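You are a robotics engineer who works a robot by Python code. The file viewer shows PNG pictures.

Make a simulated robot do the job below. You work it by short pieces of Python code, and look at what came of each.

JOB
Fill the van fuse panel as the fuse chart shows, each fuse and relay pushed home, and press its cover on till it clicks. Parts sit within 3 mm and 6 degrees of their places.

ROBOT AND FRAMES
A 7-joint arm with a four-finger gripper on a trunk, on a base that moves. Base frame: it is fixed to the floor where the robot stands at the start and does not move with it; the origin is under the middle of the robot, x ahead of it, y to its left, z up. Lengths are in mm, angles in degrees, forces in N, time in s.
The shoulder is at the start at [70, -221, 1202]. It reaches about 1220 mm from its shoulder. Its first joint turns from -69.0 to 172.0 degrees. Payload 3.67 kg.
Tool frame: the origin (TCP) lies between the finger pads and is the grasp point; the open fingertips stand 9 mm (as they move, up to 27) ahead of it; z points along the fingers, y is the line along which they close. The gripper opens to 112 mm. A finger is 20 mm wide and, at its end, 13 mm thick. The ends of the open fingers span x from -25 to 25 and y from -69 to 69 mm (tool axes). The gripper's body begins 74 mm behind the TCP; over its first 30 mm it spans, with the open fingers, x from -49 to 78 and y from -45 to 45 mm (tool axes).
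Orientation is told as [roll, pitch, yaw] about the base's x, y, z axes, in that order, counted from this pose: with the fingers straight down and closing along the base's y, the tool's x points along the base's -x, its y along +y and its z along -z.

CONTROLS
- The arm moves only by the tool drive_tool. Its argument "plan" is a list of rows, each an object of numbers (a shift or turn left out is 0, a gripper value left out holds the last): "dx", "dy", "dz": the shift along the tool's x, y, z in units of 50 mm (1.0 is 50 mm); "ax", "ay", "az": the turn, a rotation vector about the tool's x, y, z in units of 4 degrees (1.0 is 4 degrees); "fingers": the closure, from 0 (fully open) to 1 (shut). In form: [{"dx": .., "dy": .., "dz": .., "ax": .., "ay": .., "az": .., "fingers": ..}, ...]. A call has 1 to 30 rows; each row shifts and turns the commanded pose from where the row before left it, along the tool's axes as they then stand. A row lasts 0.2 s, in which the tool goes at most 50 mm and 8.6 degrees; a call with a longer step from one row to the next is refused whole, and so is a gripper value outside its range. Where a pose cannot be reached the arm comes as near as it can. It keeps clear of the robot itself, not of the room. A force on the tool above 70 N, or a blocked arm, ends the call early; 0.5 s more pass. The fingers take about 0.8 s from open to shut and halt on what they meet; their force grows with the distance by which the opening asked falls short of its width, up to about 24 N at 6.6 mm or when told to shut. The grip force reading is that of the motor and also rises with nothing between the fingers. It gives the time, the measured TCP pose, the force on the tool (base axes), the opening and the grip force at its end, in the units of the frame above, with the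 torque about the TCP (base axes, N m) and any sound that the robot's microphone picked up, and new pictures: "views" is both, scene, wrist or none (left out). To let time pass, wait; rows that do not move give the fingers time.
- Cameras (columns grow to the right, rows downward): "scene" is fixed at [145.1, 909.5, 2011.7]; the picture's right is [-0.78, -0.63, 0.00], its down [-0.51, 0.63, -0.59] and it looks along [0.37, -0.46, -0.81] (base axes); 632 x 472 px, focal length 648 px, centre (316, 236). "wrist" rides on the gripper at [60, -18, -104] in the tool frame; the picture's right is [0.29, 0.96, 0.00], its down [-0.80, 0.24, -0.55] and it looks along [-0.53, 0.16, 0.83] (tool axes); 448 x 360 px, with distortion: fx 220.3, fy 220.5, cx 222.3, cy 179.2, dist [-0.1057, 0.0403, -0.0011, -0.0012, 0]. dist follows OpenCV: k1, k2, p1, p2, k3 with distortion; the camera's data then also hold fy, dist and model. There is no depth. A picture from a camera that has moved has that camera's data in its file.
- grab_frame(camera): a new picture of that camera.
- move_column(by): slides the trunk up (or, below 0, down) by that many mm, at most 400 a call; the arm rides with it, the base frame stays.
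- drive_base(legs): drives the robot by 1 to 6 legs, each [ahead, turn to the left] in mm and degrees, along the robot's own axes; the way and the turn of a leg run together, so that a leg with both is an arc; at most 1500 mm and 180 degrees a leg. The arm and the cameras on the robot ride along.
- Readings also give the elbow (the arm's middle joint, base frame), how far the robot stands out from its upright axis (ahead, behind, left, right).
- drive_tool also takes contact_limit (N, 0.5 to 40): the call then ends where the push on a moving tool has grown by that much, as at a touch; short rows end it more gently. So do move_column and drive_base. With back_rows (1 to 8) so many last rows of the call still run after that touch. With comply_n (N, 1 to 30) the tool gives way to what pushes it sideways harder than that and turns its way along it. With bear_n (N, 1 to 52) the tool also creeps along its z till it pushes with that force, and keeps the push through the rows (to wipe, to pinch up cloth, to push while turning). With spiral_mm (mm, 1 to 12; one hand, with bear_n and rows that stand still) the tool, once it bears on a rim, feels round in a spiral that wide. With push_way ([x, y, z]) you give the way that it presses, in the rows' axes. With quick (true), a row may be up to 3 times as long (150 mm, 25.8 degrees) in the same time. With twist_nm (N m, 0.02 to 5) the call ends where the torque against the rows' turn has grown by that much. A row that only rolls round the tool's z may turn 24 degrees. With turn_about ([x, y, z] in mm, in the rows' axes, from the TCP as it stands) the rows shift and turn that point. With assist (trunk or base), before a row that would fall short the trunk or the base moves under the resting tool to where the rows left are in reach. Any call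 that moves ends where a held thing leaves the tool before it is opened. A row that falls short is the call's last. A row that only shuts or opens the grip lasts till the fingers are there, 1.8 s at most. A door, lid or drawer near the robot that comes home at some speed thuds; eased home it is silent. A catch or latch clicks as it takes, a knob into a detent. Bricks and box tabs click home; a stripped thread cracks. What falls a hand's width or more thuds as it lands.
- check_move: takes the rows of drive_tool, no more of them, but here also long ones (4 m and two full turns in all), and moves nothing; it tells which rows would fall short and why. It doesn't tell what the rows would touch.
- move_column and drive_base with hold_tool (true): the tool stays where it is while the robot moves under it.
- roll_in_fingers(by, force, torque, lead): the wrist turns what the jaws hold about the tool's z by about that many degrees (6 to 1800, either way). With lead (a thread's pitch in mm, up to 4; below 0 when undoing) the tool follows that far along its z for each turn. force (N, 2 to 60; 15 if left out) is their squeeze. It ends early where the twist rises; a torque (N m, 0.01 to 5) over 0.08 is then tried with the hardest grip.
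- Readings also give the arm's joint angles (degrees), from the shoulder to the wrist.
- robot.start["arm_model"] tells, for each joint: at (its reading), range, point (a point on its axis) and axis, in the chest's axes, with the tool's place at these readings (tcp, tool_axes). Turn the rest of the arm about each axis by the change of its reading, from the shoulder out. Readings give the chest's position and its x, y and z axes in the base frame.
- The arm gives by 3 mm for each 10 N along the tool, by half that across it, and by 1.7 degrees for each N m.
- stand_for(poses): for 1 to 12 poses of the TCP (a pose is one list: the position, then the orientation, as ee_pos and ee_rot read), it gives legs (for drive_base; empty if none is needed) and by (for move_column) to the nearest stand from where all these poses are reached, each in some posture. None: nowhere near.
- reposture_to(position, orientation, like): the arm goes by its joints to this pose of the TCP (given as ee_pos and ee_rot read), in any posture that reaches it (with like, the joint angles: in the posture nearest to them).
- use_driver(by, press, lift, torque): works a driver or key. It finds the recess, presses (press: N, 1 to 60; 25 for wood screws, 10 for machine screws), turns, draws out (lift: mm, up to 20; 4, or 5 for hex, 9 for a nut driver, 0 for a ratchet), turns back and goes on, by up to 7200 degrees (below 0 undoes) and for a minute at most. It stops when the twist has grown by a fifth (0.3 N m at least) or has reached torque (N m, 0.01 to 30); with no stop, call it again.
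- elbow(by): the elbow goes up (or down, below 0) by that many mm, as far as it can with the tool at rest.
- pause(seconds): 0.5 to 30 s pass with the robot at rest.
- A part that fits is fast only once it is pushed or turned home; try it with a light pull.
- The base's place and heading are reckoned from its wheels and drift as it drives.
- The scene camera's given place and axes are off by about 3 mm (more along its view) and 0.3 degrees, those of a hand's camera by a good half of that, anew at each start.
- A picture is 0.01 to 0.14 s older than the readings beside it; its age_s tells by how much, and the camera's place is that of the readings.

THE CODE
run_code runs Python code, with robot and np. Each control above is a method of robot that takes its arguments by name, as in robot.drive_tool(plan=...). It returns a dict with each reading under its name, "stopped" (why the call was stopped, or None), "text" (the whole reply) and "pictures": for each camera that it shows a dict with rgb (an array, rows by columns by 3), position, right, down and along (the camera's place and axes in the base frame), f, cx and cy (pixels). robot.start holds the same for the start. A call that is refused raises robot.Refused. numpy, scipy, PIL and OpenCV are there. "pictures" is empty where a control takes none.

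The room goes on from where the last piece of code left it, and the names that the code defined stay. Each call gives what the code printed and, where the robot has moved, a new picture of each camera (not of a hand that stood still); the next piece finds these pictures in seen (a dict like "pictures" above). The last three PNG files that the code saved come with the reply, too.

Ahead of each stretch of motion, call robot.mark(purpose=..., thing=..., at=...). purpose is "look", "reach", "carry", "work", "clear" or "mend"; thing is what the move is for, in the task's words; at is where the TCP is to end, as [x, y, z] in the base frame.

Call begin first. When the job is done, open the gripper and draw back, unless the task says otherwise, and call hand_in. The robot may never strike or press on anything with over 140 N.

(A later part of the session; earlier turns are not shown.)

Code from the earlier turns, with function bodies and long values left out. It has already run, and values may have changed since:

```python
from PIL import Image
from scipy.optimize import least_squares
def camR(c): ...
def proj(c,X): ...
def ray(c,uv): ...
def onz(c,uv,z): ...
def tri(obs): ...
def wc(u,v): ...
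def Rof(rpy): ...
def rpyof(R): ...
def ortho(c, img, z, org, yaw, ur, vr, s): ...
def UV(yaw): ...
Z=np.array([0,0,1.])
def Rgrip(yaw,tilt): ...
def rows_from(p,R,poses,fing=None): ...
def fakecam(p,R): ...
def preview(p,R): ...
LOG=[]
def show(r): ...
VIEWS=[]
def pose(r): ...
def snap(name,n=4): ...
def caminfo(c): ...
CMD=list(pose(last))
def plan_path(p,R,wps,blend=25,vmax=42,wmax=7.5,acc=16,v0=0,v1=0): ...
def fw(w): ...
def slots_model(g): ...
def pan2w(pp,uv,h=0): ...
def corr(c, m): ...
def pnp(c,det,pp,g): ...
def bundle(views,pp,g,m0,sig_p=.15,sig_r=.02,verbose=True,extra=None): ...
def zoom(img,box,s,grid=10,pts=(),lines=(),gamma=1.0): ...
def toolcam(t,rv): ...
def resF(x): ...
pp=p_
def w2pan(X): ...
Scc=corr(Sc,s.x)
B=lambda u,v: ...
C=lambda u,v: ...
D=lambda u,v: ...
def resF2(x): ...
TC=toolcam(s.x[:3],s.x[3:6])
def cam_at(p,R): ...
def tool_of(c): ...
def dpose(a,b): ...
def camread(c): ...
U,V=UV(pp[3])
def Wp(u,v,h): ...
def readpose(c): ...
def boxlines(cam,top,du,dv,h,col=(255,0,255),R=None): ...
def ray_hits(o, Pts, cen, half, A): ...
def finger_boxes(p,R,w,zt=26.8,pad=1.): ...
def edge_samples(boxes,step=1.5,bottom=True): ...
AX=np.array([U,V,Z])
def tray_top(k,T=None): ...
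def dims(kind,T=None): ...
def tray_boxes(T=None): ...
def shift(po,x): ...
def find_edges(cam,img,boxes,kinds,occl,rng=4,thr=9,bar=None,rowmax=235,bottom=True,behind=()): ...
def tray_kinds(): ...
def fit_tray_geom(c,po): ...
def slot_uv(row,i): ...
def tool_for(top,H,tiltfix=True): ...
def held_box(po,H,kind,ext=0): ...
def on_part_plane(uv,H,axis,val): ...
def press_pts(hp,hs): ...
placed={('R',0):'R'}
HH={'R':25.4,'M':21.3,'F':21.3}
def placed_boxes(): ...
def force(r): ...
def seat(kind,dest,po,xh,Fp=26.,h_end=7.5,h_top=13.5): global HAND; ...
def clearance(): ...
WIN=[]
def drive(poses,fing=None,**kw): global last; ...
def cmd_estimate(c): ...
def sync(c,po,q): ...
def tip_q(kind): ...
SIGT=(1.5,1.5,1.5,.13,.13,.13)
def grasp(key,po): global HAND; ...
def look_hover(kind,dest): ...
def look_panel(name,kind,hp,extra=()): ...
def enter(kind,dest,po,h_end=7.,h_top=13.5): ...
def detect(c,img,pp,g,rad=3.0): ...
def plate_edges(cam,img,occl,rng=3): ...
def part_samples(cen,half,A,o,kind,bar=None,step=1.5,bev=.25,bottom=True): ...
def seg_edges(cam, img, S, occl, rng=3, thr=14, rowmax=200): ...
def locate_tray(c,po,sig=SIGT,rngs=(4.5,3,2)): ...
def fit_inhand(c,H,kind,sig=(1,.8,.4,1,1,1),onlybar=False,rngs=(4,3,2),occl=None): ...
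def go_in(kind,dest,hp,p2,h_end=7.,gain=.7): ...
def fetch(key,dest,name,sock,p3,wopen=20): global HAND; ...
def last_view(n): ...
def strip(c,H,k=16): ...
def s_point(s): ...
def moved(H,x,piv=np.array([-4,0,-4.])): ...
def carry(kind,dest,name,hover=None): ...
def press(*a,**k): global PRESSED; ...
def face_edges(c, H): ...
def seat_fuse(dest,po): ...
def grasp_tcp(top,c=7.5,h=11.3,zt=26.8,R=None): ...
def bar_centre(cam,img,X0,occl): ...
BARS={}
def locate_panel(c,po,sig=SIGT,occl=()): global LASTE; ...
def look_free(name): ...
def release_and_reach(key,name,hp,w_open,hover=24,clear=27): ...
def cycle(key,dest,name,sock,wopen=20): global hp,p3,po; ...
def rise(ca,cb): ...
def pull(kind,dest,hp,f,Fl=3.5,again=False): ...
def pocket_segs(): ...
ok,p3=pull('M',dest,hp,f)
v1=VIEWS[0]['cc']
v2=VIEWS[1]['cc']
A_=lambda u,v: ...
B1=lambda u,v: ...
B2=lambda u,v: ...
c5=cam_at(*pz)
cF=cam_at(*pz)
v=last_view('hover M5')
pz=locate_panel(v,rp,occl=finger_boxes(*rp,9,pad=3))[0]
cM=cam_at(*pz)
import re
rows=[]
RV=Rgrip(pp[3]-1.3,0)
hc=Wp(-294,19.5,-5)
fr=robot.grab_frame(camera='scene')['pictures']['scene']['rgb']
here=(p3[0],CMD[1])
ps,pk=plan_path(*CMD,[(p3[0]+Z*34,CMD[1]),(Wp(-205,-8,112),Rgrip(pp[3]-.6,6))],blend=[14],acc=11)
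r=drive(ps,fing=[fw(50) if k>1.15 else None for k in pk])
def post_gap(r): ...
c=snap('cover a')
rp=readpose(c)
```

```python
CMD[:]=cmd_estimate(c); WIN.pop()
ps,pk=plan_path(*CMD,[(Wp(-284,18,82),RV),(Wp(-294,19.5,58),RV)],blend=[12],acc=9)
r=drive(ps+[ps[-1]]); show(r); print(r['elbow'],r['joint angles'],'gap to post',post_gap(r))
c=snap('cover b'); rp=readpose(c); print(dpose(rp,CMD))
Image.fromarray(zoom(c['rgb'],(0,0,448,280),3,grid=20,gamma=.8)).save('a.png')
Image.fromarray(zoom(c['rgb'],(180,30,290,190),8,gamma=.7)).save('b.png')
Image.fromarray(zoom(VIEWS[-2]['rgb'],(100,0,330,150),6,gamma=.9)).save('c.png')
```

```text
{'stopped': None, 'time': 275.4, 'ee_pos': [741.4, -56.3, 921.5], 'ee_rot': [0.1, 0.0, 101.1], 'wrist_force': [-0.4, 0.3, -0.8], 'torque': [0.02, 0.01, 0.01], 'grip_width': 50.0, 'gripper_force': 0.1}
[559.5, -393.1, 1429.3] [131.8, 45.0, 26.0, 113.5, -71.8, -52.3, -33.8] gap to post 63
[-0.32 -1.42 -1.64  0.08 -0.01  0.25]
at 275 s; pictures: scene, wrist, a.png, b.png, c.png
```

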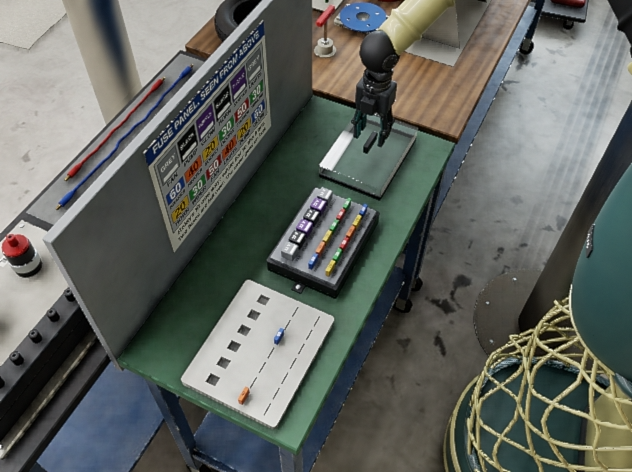

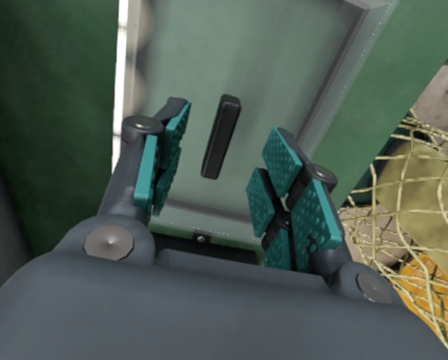

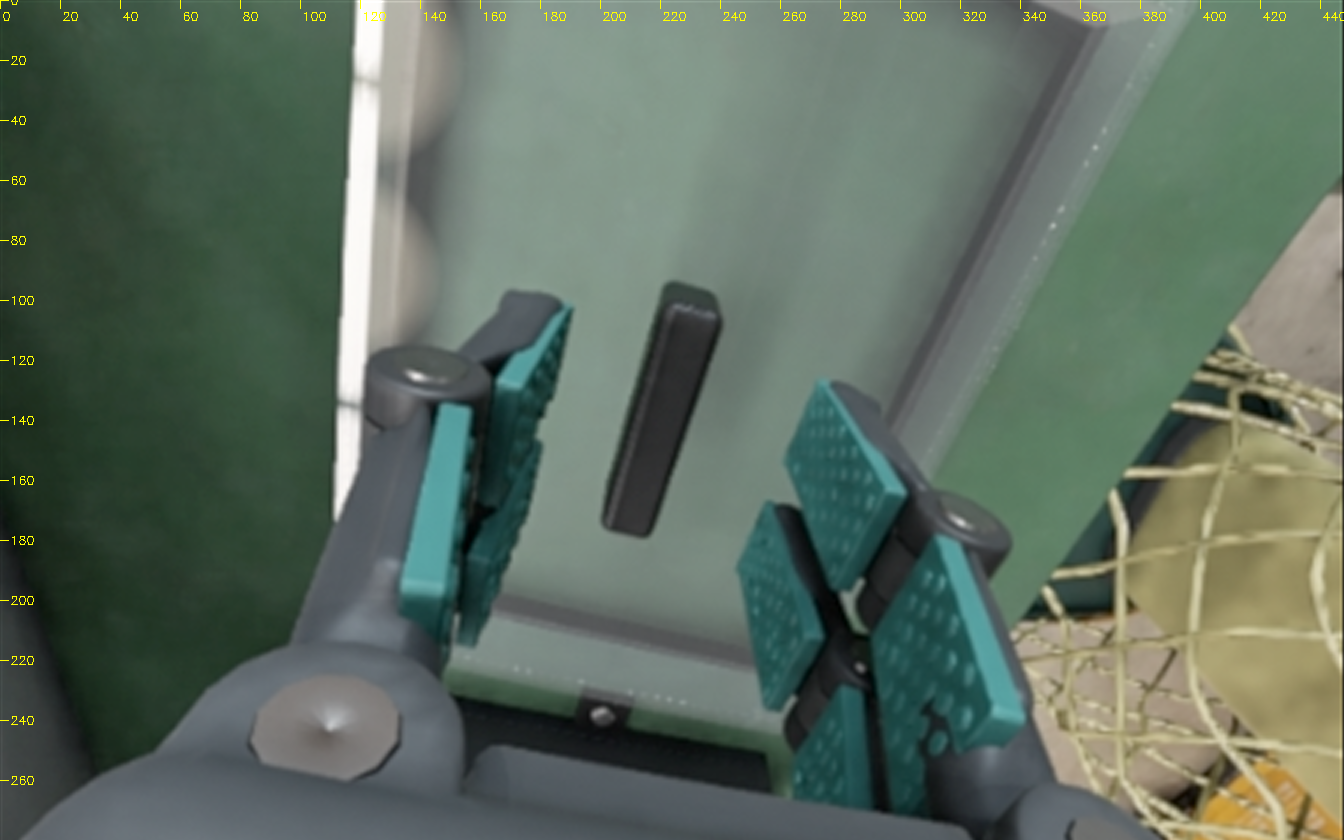

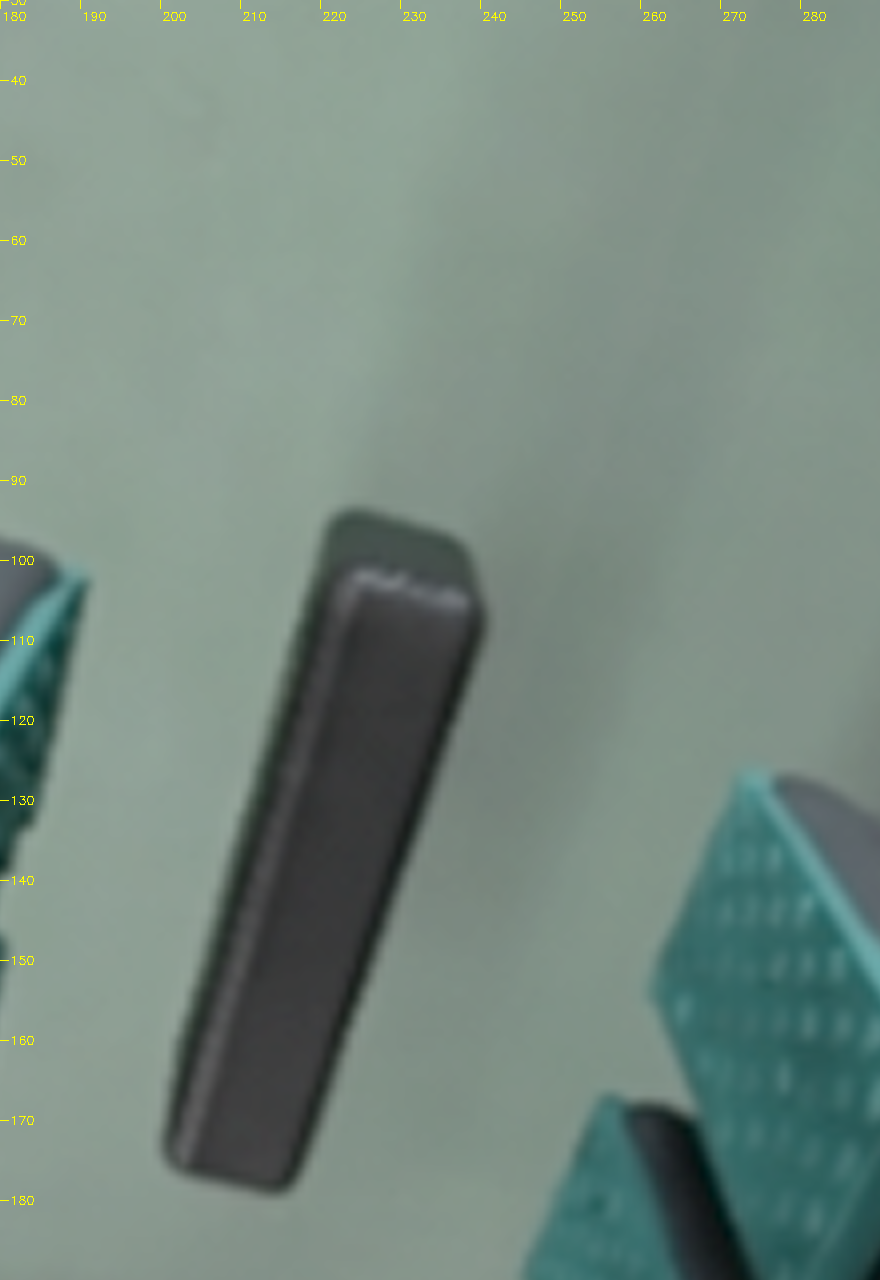

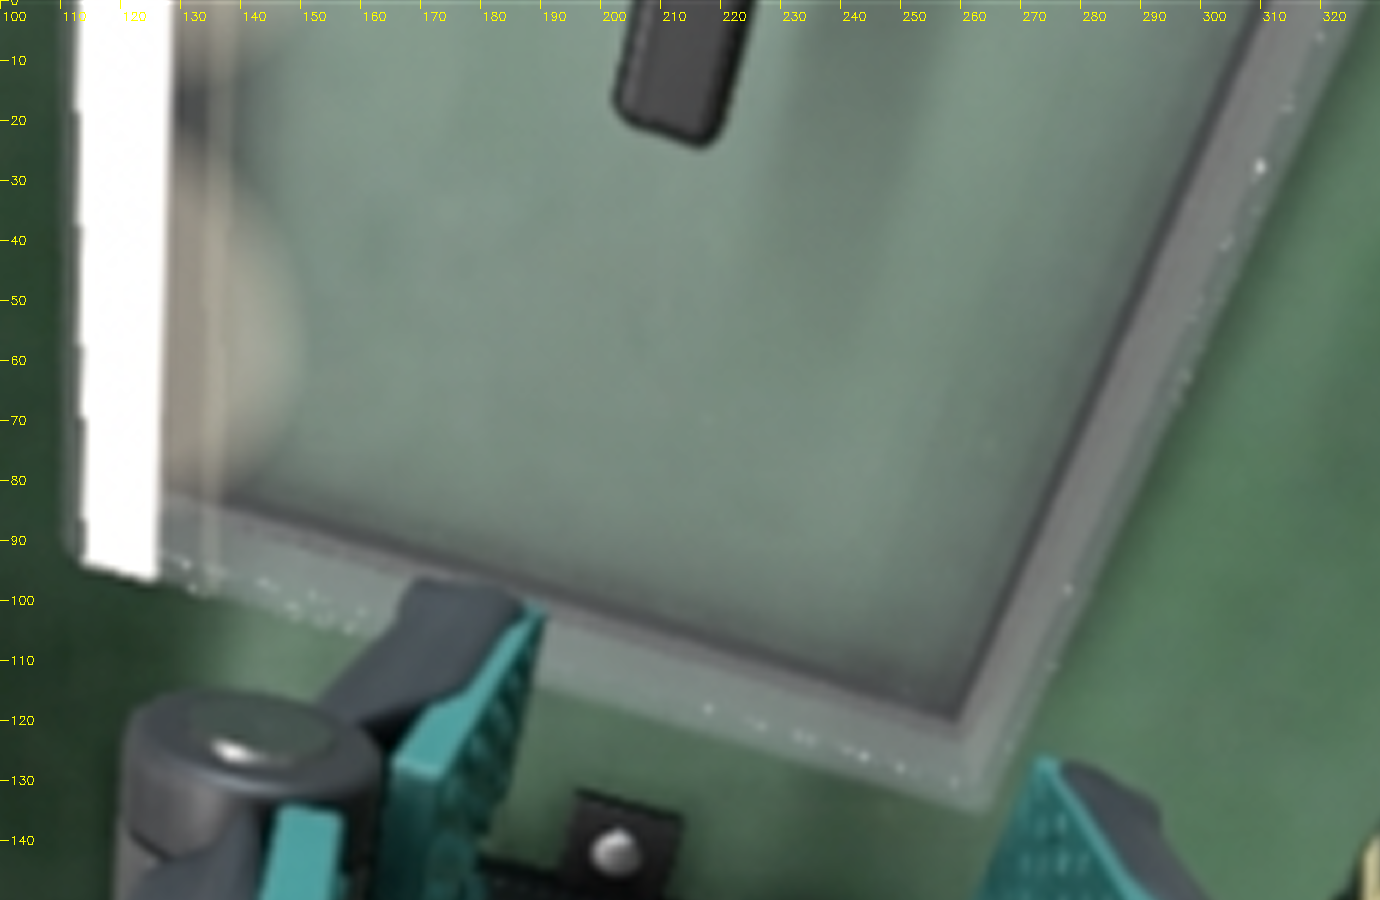

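```python
va,vb=VIEWS[-2],VIEWS[-1]; ra,rb=readpose(va),readpose(vb)
ca_=lambda u,v:np.array([100+u/6,v/6]); cb_=lambda u,v:np.array([u/3,v/3]); hb_=lambda u,v:np.array([180+u/8,30+v/8])
names=['cu','cv','yaw','zt','L','W','hl','hw','hh','zb','wall']
x0=np.array([-294,19.5,-1.3,-5,228,163,60,12,20,-47,3.]); sg=np.array([5,5,2,4,6,6,3,1,4,1.5,2])
def cov_pt(x,l):
    Uc,Vc=UV(pp[3]+x[2]); return Wp(x[0],x[1],0)+Uc*l[0]+Vc*l[1]+Z*l[2]
def line(x,name):
    cu,cv,yaw,zt,L,W,hl,hw,hh,zb,wl=x[:11]; b=.6; bb=.5
    D={'tf':((0,-W/2+bb,zt-bb),0),'tfar':((0,W/2-bb,zt-bb),0),'tl':((L/2-bb,0,zt-bb),1),'bf':((0,-W/2+wl,zb),0),'bl':((L/2-wl,0,zb),1),'br':((-L/2+wl,0,zb),1),
       'hl':((hl/2-b,0,zt+hh-b),1),'hf':((0,-hw/2+.2,zt+hh-1.7),0),'hfarb':((0,hw/2-.2,zt+1.7),0),'hrb':((-hl/2+.3,0,zt+1.2),1),'hrt':((-hl/2+b,0,zt+hh-b),1)}
    p,ax=D[name]; p=np.array(p); d=np.eye(3)[ax]; return cov_pt(x,p),cov_pt(x,p+d)-cov_pt(x,p)
OB=[(0,'tf',ca_(1366,0),1),(0,'tf',ca_(1000,790),1),(0,'tl',ca_(965,810),1),(0,'tl',ca_(540,686),1),(0,'tl',ca_(220,602),1),(0,'tfar',ca_(60,0),1),(0,'tfar',ca_(61,520),1),
(0,'bf',ca_(1256,0),1),(0,'bf',ca_(964,705),1),(0,'bl',ca_(940,714),1),(0,'bl',ca_(240,510),1),(0,'hl',ca_(662,137),.5),(0,'hf',ca_(757,0),.5),(0,'hf',ca_(726,115),.5),(0,'hfarb',ca_(632,0),.7),
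(1,'hl',hb_(230,1187),.4),(1,'hf',hb_(482,650),.4),(1,'hf',hb_(308,1160),.4),(1,'hfarb',hb_(315,560),.5),(1,'hfarb',hb_(200,985),.5),(1,'hrb',hb_(410,521),.4),(1,'hrt',hb_(410,588),.7),
(1,'tf',cb_(1190,0),1.5),(1,'tf',cb_(935,478),1.5),(1,'tfar',cb_(351,0),1.5),(1,'tfar',cb_(331,500),1.5),(1,'tl',cb_(470,670),1.5),(1,'tl',cb_(770,715),1.5),(1,'bf',cb_(1088,50),2),(1,'bf',cb_(895,420),2),(1,'bl',cb_(510,600),1.5),(1,'bl',cb_(745,650),1.5)]
def res(x):
    cams=[cam_at(*shift(ra,x[11:17])),cam_at(*shift(rb,x[17:23]))]; o=[]
    for k,n,uv,s_ in OB:
        p,d=line(x,n); cm=cams[k]; nn=np.cross(p-cm['position'],d); nn/=np.linalg.norm(nn); o.append(ray(cm,uv)[0]@nn*220/s_)
    for uv,l in((A_(130,697),(1,1)),(A_(545,112),(-1,1)),(A_(1134,325),(-1,-1))): o+=list((proj(Scc,cov_pt(x,(l[0]*(x[4]/2-1),l[1]*(x[5]/2-1),x[3])))[0]-uv)/1.)
    o+=list((proj(cams[0],Wp(-129.5,0,-39.5))[0]-ca_(617,853))/3)
    return np.r_[o,(x[:11]-x0)/sg,x[11:]/np.tile([.8,.8,.8,.1,.1,.1],2)]
s=least_squares(res,np.r_[x0,np.zeros(12)],loss='soft_l1'); xc=s.x; sd=np.sqrt(np.diag(np.linalg.inv(s.jac.T@s.jac)))
print({n:(round(v,2),round(e,2)) for n,v,e in zip(names,xc.tolist(),sd.tolist())}); print(np.round(xc[11:],2)); print(np.round(s.fun[:len(OB)+8],1))
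pb=shift(rb,xc[17:23]); cam=cam_at(*pb); Uc,Vc=UV(pp[3]+xc[2]); AC=np.array([Uc,Vc,Z])
def curve(cam,a,b,col=(255,0,255),n=12):
    X=np.linspace(a,b,n+1); rel=(X-cam['position'])@camR(cam).T; ok=(rel[:,2]>20)&(np.hypot(rel[:,0],rel[:,1])<1.7*rel[:,2]); q=proj(cam,X)
    return [(q[i],q[i+1],col) for i in range(n) if ok[i] and ok[i+1]]
def rect(cam,cen,A,L,W,col=(255,0,255)):
    P4=[cen+A[0]*a*L/2+A[1]*b*W/2 for a,b in((1,1),(1,-1),(-1,-1),(-1,1))]; return sum([curve(cam,P4[i],P4[(i+1)%4],col) for i in range(4)],[])
L=rect(cam,cov_pt(xc,(0,0,xc[3])),AC,xc[4],xc[5])+rect(cam,cov_pt(xc,(0,0,xc[9])),AC,xc[4]-2*xc[10],xc[5]-2*xc[10],(255,255,0))+boxlines(cam,cov_pt(xc,(0,0,xc[3]+xc[8])),*xc[6:9],R=AC)
Image.fromarray(zoom(vb['rgb'],(90,0,410,260),4,grid=20,lines=L,gamma=.8)).save('a.png')
```

```text
{'cu': (-291.95, 0.69), 'cv': (19.5, 0.64), 'yaw': (-0.82, 0.26), 'zt': (-5.24, 1.44), 'L': (232.43, 1.9), 'W': (166.29, 1.44), 'hl': (60.51, 0.88), 'hw': (14.09, 0.43), 'hh': (23.44, 1.68), 'zb': (-46.37, 1.55), 'wall': (1.36, 1.16)}
[-0.51 -0.41 -0.08  0.03 -0.02 -0.01  0.28  0.41 -0.03 -0.    0.01 -0.01]
[ 0.   0.   0.1  0.2 -0.4 -0.2  0.2  1.5  0.3 -0.4 -0.6  0.  -0.7 -0.2  2.8 -0.  -0.2  0.3  0.2 -0.9  0.3 -0.4  1.4 -0.4  0.4  0.9  0.1  3.1 -1.7 -0.7 -0.1
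  0.2  0.2  0.5 -0.3  0.2  0.1 -0.2  0.2 -0.3]
at 275 s; pictures: a.png
```

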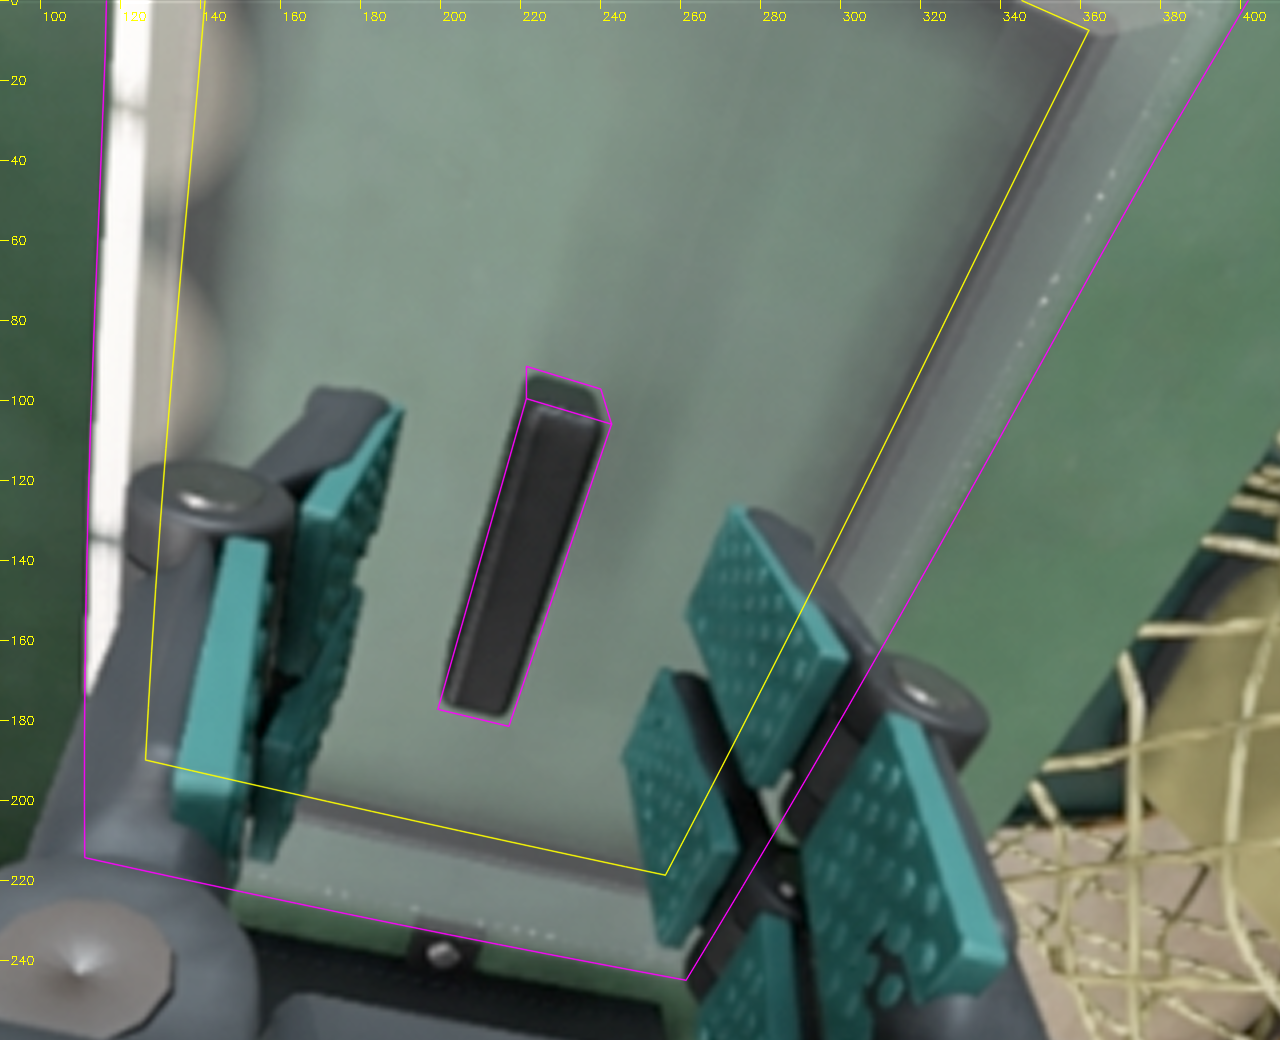

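```python
RV=Rgrip(pp[3]+xc[2],0); gp=Wp(xc[0],xc[1],xc[3]+4.5+26.8)
sync(vb,pb,np.array([0,0,20.]))
robot.mark(purpose='reach',thing='cover handle',at=list(gp))
ps,_=plan_path(*CMD,[(gp,RV)],vmax=5,acc=5)
r=drive(ps,fing=[fw(32)]*len(ps),contact_limit=8); show(r); assert not r['stopped']
r=drive([tuple(CMD)],fing=[1.]); show(r)
c=snap('cover grip'); rp=readpose(c); print(dpose(rp,CMD))
cam=cam_at(*rp)
L=rect(cam,cov_pt(xc,(0,0,xc[3])),AC,xc[4],xc[5])+rect(cam,cov_pt(xc,(0,0,xc[9])),AC,xc[4]-2*xc[10],xc[5]-2*xc[10],(255,255,0))+boxlines(cam,cov_pt(xc,(0,0,xc[3]+xc[8])),*xc[6:9],R=AC)
Image.fromarray(zoom(c['rgb'],(40,0,448,270),3,grid=20,lines=L,gamma=.8)).save('a.png')
Image.fromarray(zoom(c['rgb'],(200,80,280,160),12,gamma=.7)).save('b.png')
```

```text
vis-DR [ 0.09 -0.36 -0.83  0.02 -0.01  0.14]
{'stopped': None, 'time': 277.3, 'ee_pos': [742.2, -53.1, 889.9], 'ee_rot': [0.1, 0.0, 101.1], 'wrist_force': [0.3, -0.6, 0.2], 'torque': [-0.02, -0.03, 0.01], 'grip_width': 32.0, 'gripper_force': 0.0}
{'stopped': None, 'time': 277.8, 'ee_pos': [742.7, -53.4, 889.5], 'ee_rot': [0.1, 0.0, 101.1], 'wrist_force': [0.2, -0.3, 0.3], 'torque': [0.16, -0.08, -0.04], 'grip_width': 14.1, 'gripper_force': 23.9}
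[-0.21  0.49  0.16  0.1  -0.01 -0.19]
at 278 s; pictures: scene, wrist, a.png, b.png
```

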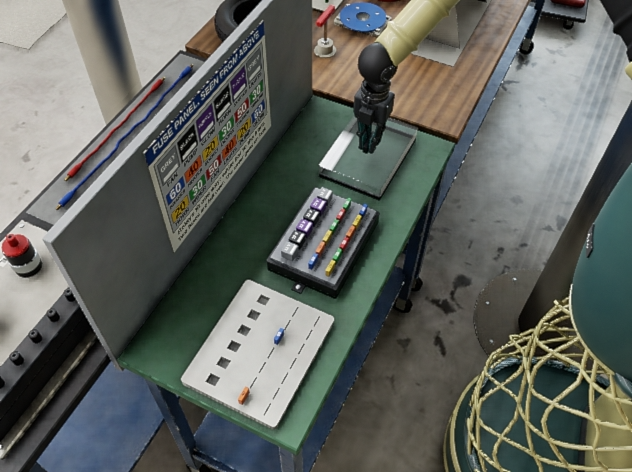

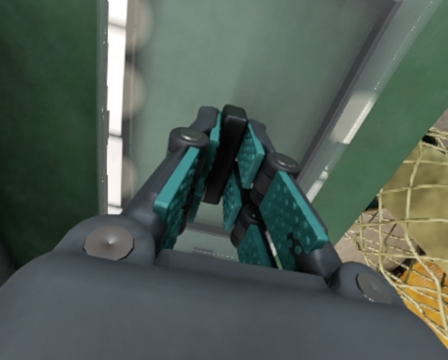

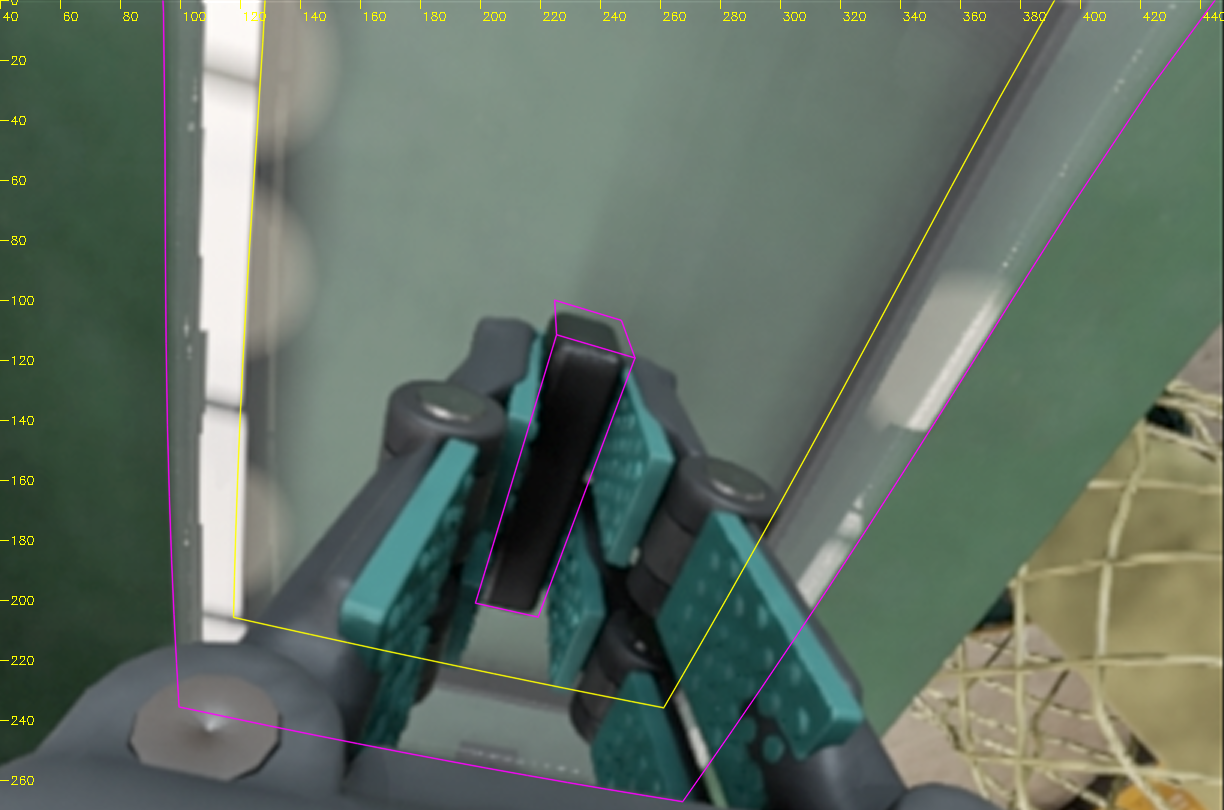

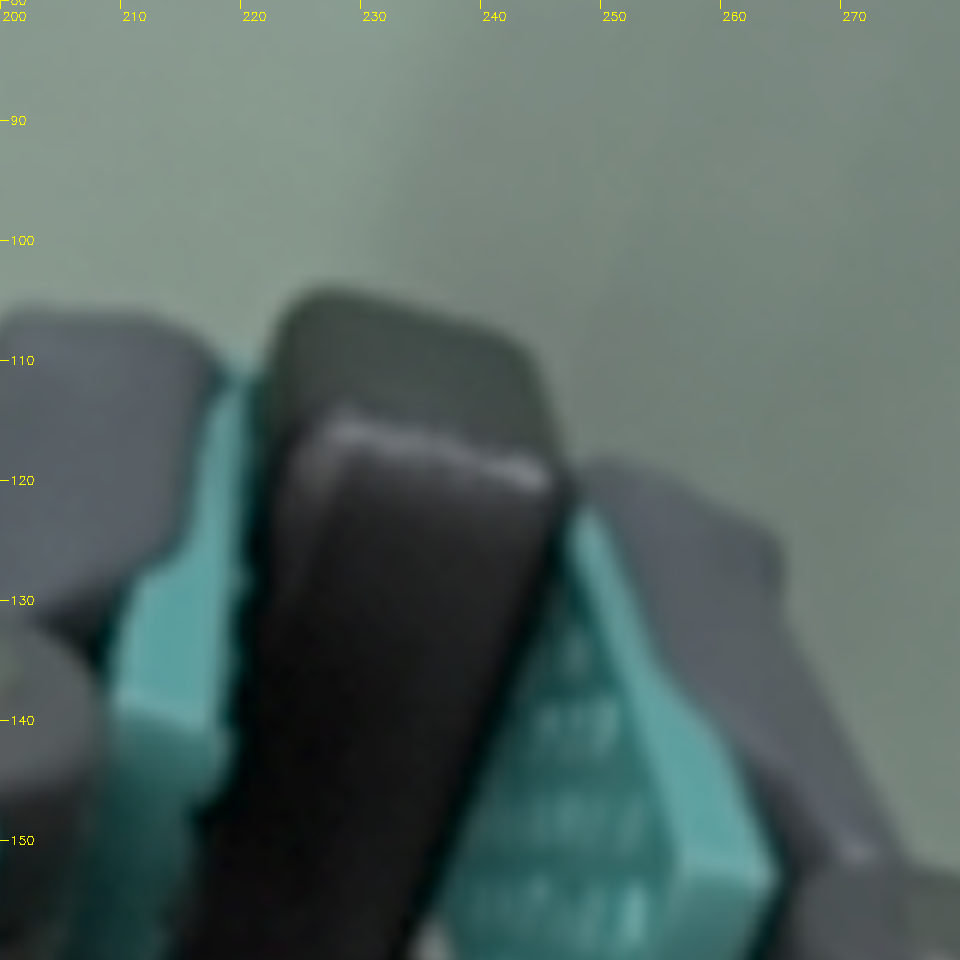

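```python
vc=VIEWS[-1]; rc=readpose(vc); g_=lambda u,v:np.array([200+u/12,80+v/12]); h_=lambda u,v:np.array([40+u/3,v/3])
def line(x,name):
    cu,cv,yaw,zt,L,W,hl,hw,hh,zb,wl=x[:11]; b=.6; bb=.5
    D={'tf':((0,-W/2+bb,zt-bb),0),'tfar':((0,W/2-bb,zt-bb),0),'tl':((L/2-bb,0,zt-bb),1),'bf':((0,-W/2+wl,zb),0),'bl':((L/2-wl,0,zb),1),
       'hl':((hl/2-.2,0,zt+hh-1.15),1),'hf':((0,-hw/2+.05,zt+hh-1.7),0),'hfarb':((0,hw/2-.05,zt+1.7),0),'hrb':((-hl/2+.1,0,zt+1.5),1),'hrt':((-hl/2+b,0,zt+hh-b),1)}
    p,ax=D[name]; p=np.array(p); d=np.eye(3)[ax]; return cov_pt(x,p),cov_pt(x,p+d)-cov_pt(x,p)
OB2=[o for o in OB if o[1] not in('tf','tfar','tl','bf','bl')]+[(2,'hrb',g_(420,305),.4),(2,'hrt',g_(440,450),1.),(2,'hf',g_(555,545),.7),(2,'hf',g_(422,915),.5),(2,'hl',h_(515,611),.6)]
vs=[va,vb,vc]; rs=[ra,rb,rc]; x=np.r_[xc,np.zeros(6)]
for rng in(5,3):
    OE=[]
    for k in range(3):
        pz=shift(rs[k],x[11+6*k:17+6*k]); cm=cam_at(*pz); fb=finger_boxes(*pz,vs[k]['w'],pad=1); Uc,Vc=UV(pp[3]+x[2])
        for n,ins,half in(('tf',Vc,110),('tfar',-Vc,110),('tl',-Uc,75)):
            p,d=line(x,n); E=seg_edges(cm,vs[k]['rgb'],[(p+d*t,d,ins) for t in np.arange(-half,half,5.)],fb,rng=rng,thr=5,rowmax=240 if k==1 else 210)
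            OE+=[(k,n,q,1.6) for q in E['q']]
    def res(x):
        cams=[cam_at(*shift(rs[k],x[11+6*k:17+6*k])) for k in range(3)]; o=[]; LN={n:line(x,n) for n in('tf','tfar','tl','hl','hf','hfarb','hrb','hrt')}
        for (k,n,uv,s_),rr in zip(ALL,RAYS):
            p,d=LN[n]; cm=cams[k]; nn=np.cross(p-cm['position'],d); nn/=np.linalg.norm(nn); o.append((rr@camR(cm))@nn*220/s_)
        for uv,l in((A_(130,697),(1,1)),(A_(545,112),(-1,1)),(A_(1134,325),(-1,-1))): o+=list((proj(Scc,cov_pt(x,(l[0]*(x[4]/2-1),l[1]*(x[5]/2-1),x[3])))[0]-uv)/1.)
        return np.r_[o,(x[:11]-x0)/sg,(x[7]-14)/.2,(x[4]-x[5]-66)/1.,x[11:23]/np.tile([.8,.8,.8,.1,.1,.1],2),x[23:]/[1,1.5,.8,.3,.15,.5]]
    ALL=OB2+OE; RAYS=[ray(TC,o[2])[0]@camR(TC).T for o in ALL]
    s=least_squares(res,x,loss='soft_l1'); x=s.x
sd=np.sqrt(np.diag(np.linalg.inv(s.jac.T@s.jac))); xc3=x
print({n:(round(v,2),round(e,2)) for n,v,e in zip(names,x.tolist(),sd.tolist())}); print(np.round(x[11:],2)); print(np.round(s.fun[:len(OB2)],1),np.sqrt(np.mean(s.fun[len(OB2):len(ALL)]**2))*1.6,len(OE))
pc_=shift(rc,x[23:29]); Uc,Vc=UV(pp[3]+x[2]); AC=np.array([Uc,Vc,Z])
COV=(pc_[1].T@(cov_pt(x,(0,0,x[3]))-pc_[0]),AC@pc_[1]); print('cover top centre in tool',COV[0]); print(np.round(COV[1],4))
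cam=cam_at(*pc_); L=rect(cam,cov_pt(x,(0,0,x[3])),AC,x[4],x[5])+boxlines(cam,cov_pt(x,(0,0,x[3]+x[8])),*x[6:9],R=AC)
Image.fromarray(zoom(vc['rgb'],(40,0,448,270),3,grid=20,lines=L,gamma=.8,pts=[o[2] for o in OE if o[0]==2])).save('a.png')
```

```text
{'cu': (-291.79, 0.62), 'cv': (19.48, 0.57), 'yaw': (-0.75, 0.23), 'zt': (-3.63, 1.26), 'L': (230.9, 1.72), 'W': (163.75, 1.27), 'hl': (60.47, 0.72), 'hw': (13.84, 0.24), 'hh': (21.89, 1.04), 'zb': (-47.0, 1.5), 'wall': (3.0, 2.0)}
[-0.25 -0.07  0.69 -0.04 -0.01 -0.03  0.6   0.33 -0.29 -0.    0.01  0.   -0.33 -0.94 -0.4  -0.29  0.01  0.23]
[ 0.4  0.4  1.   3.4  0.1 -0.3  0.4  0.2 -0.8  0.6 -0.5  0.3 -0.5  0.6  0.3 -0.2] 0.43730918128421603 122
cover top centre in tool [-0.70367507 -0.32728914 29.46339574]
[[-1.      0.0005 -0.    ]
 [-0.0005 -1.      0.0033]
 [ 0.     -0.0033 -1.    ]]
at 278 s; pictures: a.png
```

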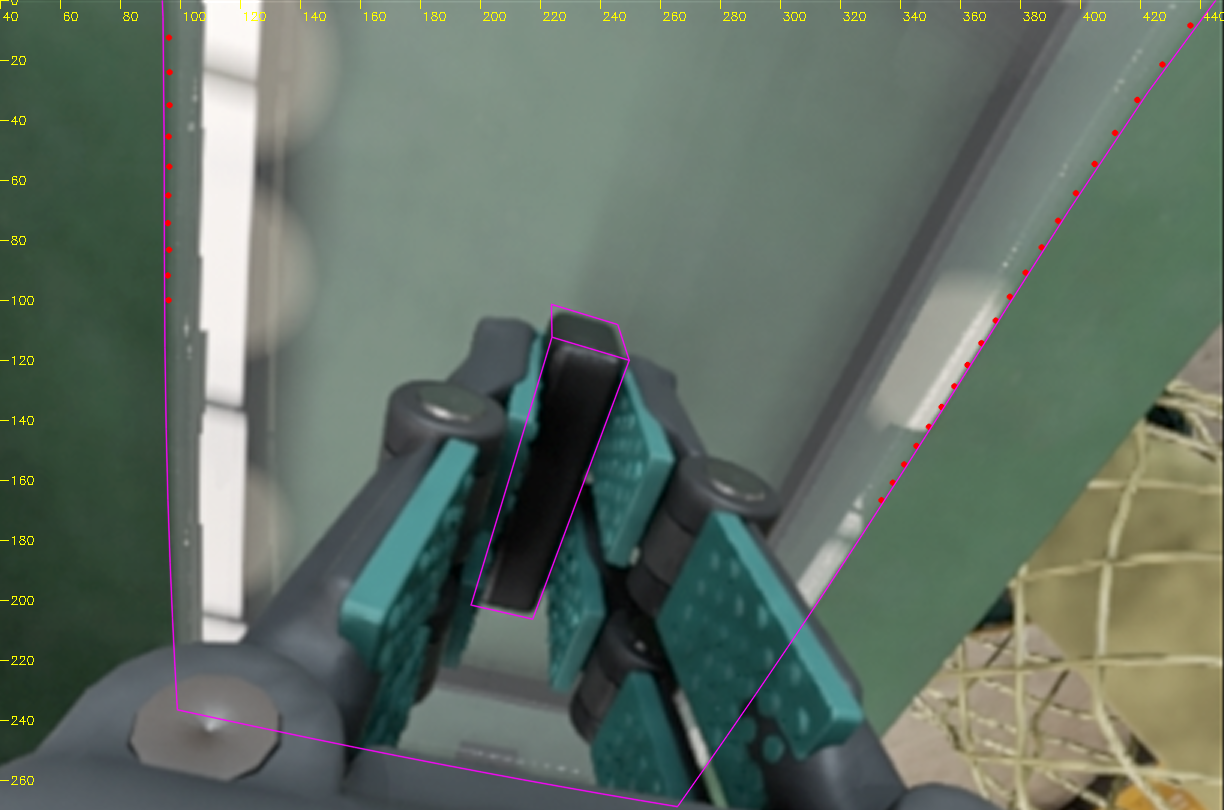

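```python
sync(vc,pc_,np.array([0,0,30.]))
COV=(np.array([-.7,-.15,29.5]),AX@Rgrip(pp[3],0)); CH=43.3
RP=Rgrip(pp[3],0); seatp=Wp(0,.1,-10+CH)-RP@COV[0]
robot.mark(purpose='carry',thing='cover onto the panel',at=list(seatp))
p1=CMD[0].copy(); p1[2]=seatp[2]+52; lift=[(CMD[0]+Z*h,CMD[1]) for h in(2,7)]
ps,pk=plan_path(lift[-1][0],CMD[1],[(p1,RP),(seatp+Z*50,RP),(seatp+Z*19,RP)],blend=[26,10],acc=9,v0=5,vmax=36)
r=drive(lift+ps+[ps[-1]]*2); show(r); print(r['elbow'],post_gap(r))
c=snap('cover hover'); rp=readpose(c); print(dpose(rp,CMD),dpose(rp,(seatp,RP)))
cam=cam_at(*rp); L=rect(cam,Wp(0,.1,0),AX,219.2,153.2,(255,255,0))+rect(TC,COV[0],COV[1],230.9,163.75)
for k in placed: L+=rect(cam,Wp(*slot_uv(*k),HH[k[0]]),AX,*dims(k[0])[:2],(0,255,255))
Image.fromarray(zoom(c['rgb'],(40,0,448,270),3,grid=20,lines=L,gamma=.9)).save('a.png')
Image.fromarray(zoom(c['rgb'],(40,0,448,270),3,grid=20,gamma=.9)).save('b.png')
```

```text
vis-DR [-0.4  -0.8  -0.84 -0.23 -0.    0.1 ]
{'stopped': None, 'time': 281.7, 'ee_pos': [660.6, 226.8, 946.8], 'ee_rot': [0.1, 0.1, 102.0], 'wrist_force': [-0.5, 0.1, -1.1], 'torque': [0.0, -0.02, 0.01], 'grip_width': 14.1, 'gripper_force': 23.7}
[598.8, -152.5, 1460.3] 135
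[ 0.15 -0.95  0.59  0.05 -0.03 -0.11] [ 0.15 -0.95 19.59  0.05 -0.03 -0.11]
at 282 s; pictures: scene, wrist, a.png, b.png
```

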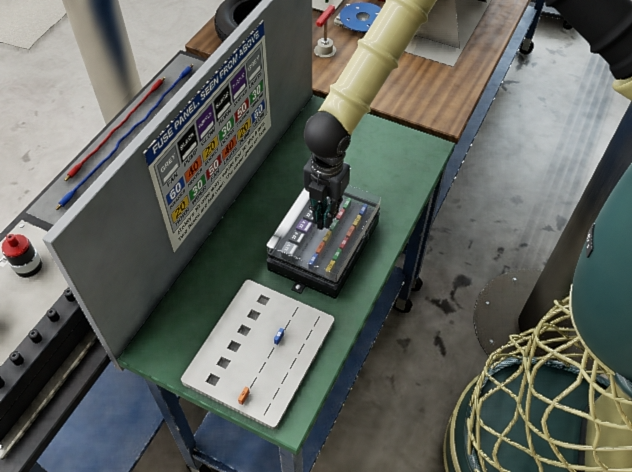

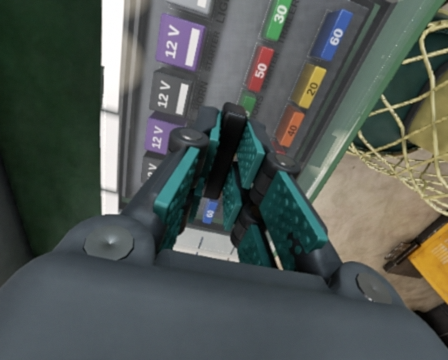

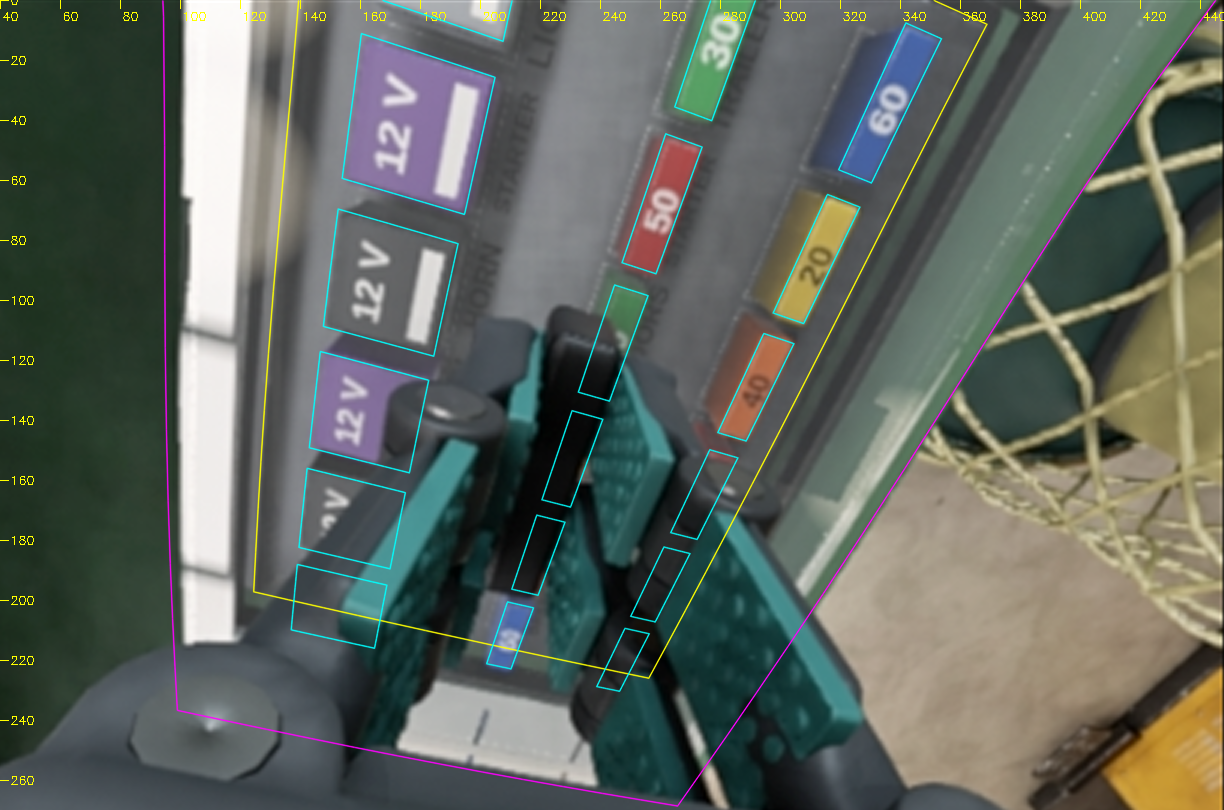

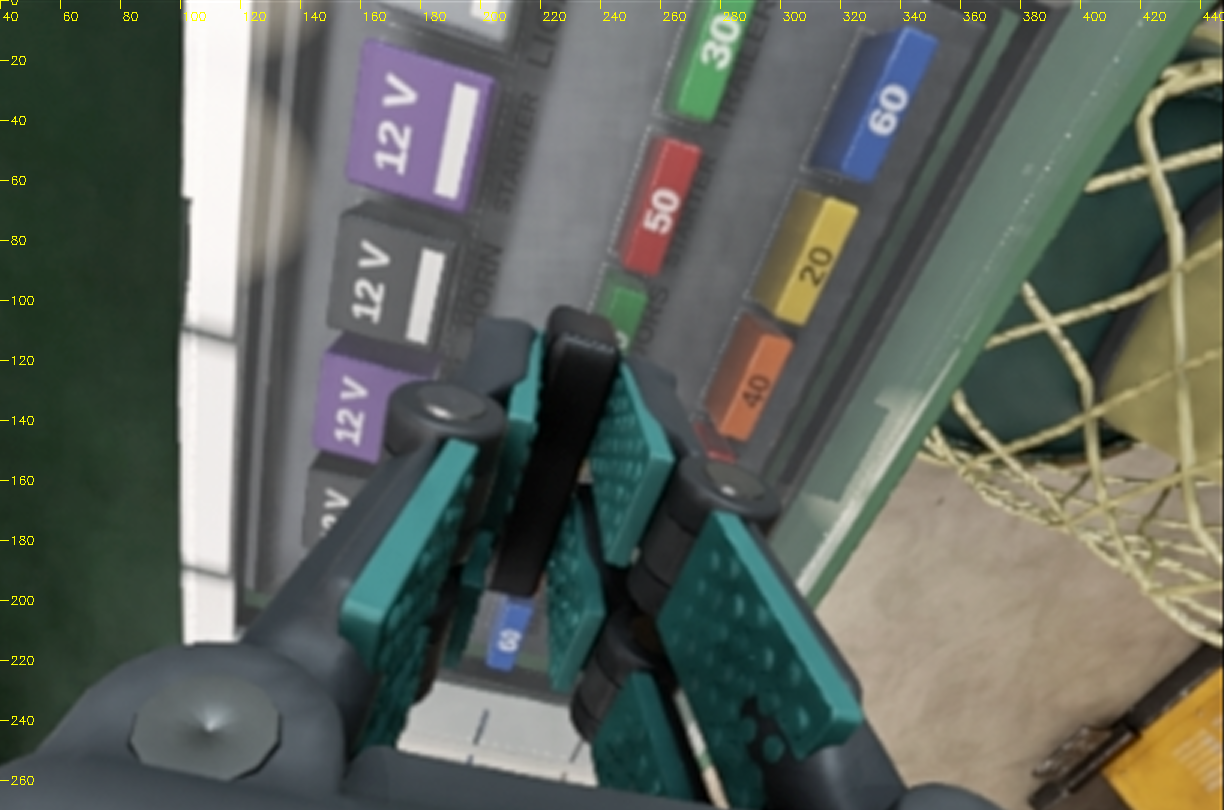

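```python
vh=VIEWS[-1]
Image.fromarray(np.hstack([zoom(v['rgb'],(190,90,260,215),9,gamma=.55) for v in(vc,vh)])).save('a.png')
def locate_through(c,po):
    x=np.zeros(6)
    for rng in(3,2):
        pz=shift(po,x); cam=cam_at(*pz); fb=finger_boxes(*pz,c['w'],pad=1)+[(pz[0]+pz[1]@np.array([0,0,22.]),np.array([33,9,18.]),pz[1].T)]
        im=c['rgb'].astype(np.float32); img=np.repeat((im.max(2)-im.min(2))[...,None]*2,3,2); S=[]
        for k in placed:
            if k[0]=='R': continue
            t=Wp(*slot_uv(*k),20.6)
            for a in np.linspace(-10,10,5): S.append((t+U*a-V*4.25,U,V))
            if (t-cam['position'])@U>-5:
                for a in(-2,0,2): S.append((t+U*14.1+V*a,V,-U))
        E=seg_edges(cam,img,S,fb,rng=rng,thr=20,rowmax=230); XP=[];uv=[]
        for i in range(6):
            q=bar_centre(cam,c['rgb'],BARS[i],fb)
            if q is not None: XP.append(BARS[i]); uv.append(q)
        def res(x):
            cm=cam_at(*shift(po,x)); return np.r_[((proj(cm,XP)-uv)/.3).ravel(),((proj(cm,E['P'])-E['q'])*E['n']).sum(1)/1.,x/np.array(SIGT)]
        s=least_squares(res,x,loss='soft_l1'); x=s.x
    print('through',np.round(x,2),len(XP),len(E['P']),round(np.sqrt(np.mean(s.fun**2)),2),np.round(np.sqrt(np.diag(np.linalg.inv(s.jac.T@s.jac))),2))
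    return shift(po,x)
ph=locate_through(vh,readpose(vh)); print(dpose(ph,(seatp,RP)))
Image.fromarray(zoom(vh['rgb'],(280,0,448,220),6,gamma=.8)).save('b.png')
fr=[robot.grab_frame(camera='scene')['pictures']['scene']['rgb'] for i in range(4)]
Image.fromarray(zoom(np.mean(fr,0),(255,165,395,305),8,gamma=.7)).save('c.png')
```

```text
through [-0.47  0.23 -0.34 -0.   -0.02  0.04] 1 29 0.29 [0.23 0.23 0.5  0.13 0.13 0.12]
[-0.33 -0.71 19.25  0.05 -0.05 -0.07]
at 282 s; pictures: a.png, b.png, c.png
```

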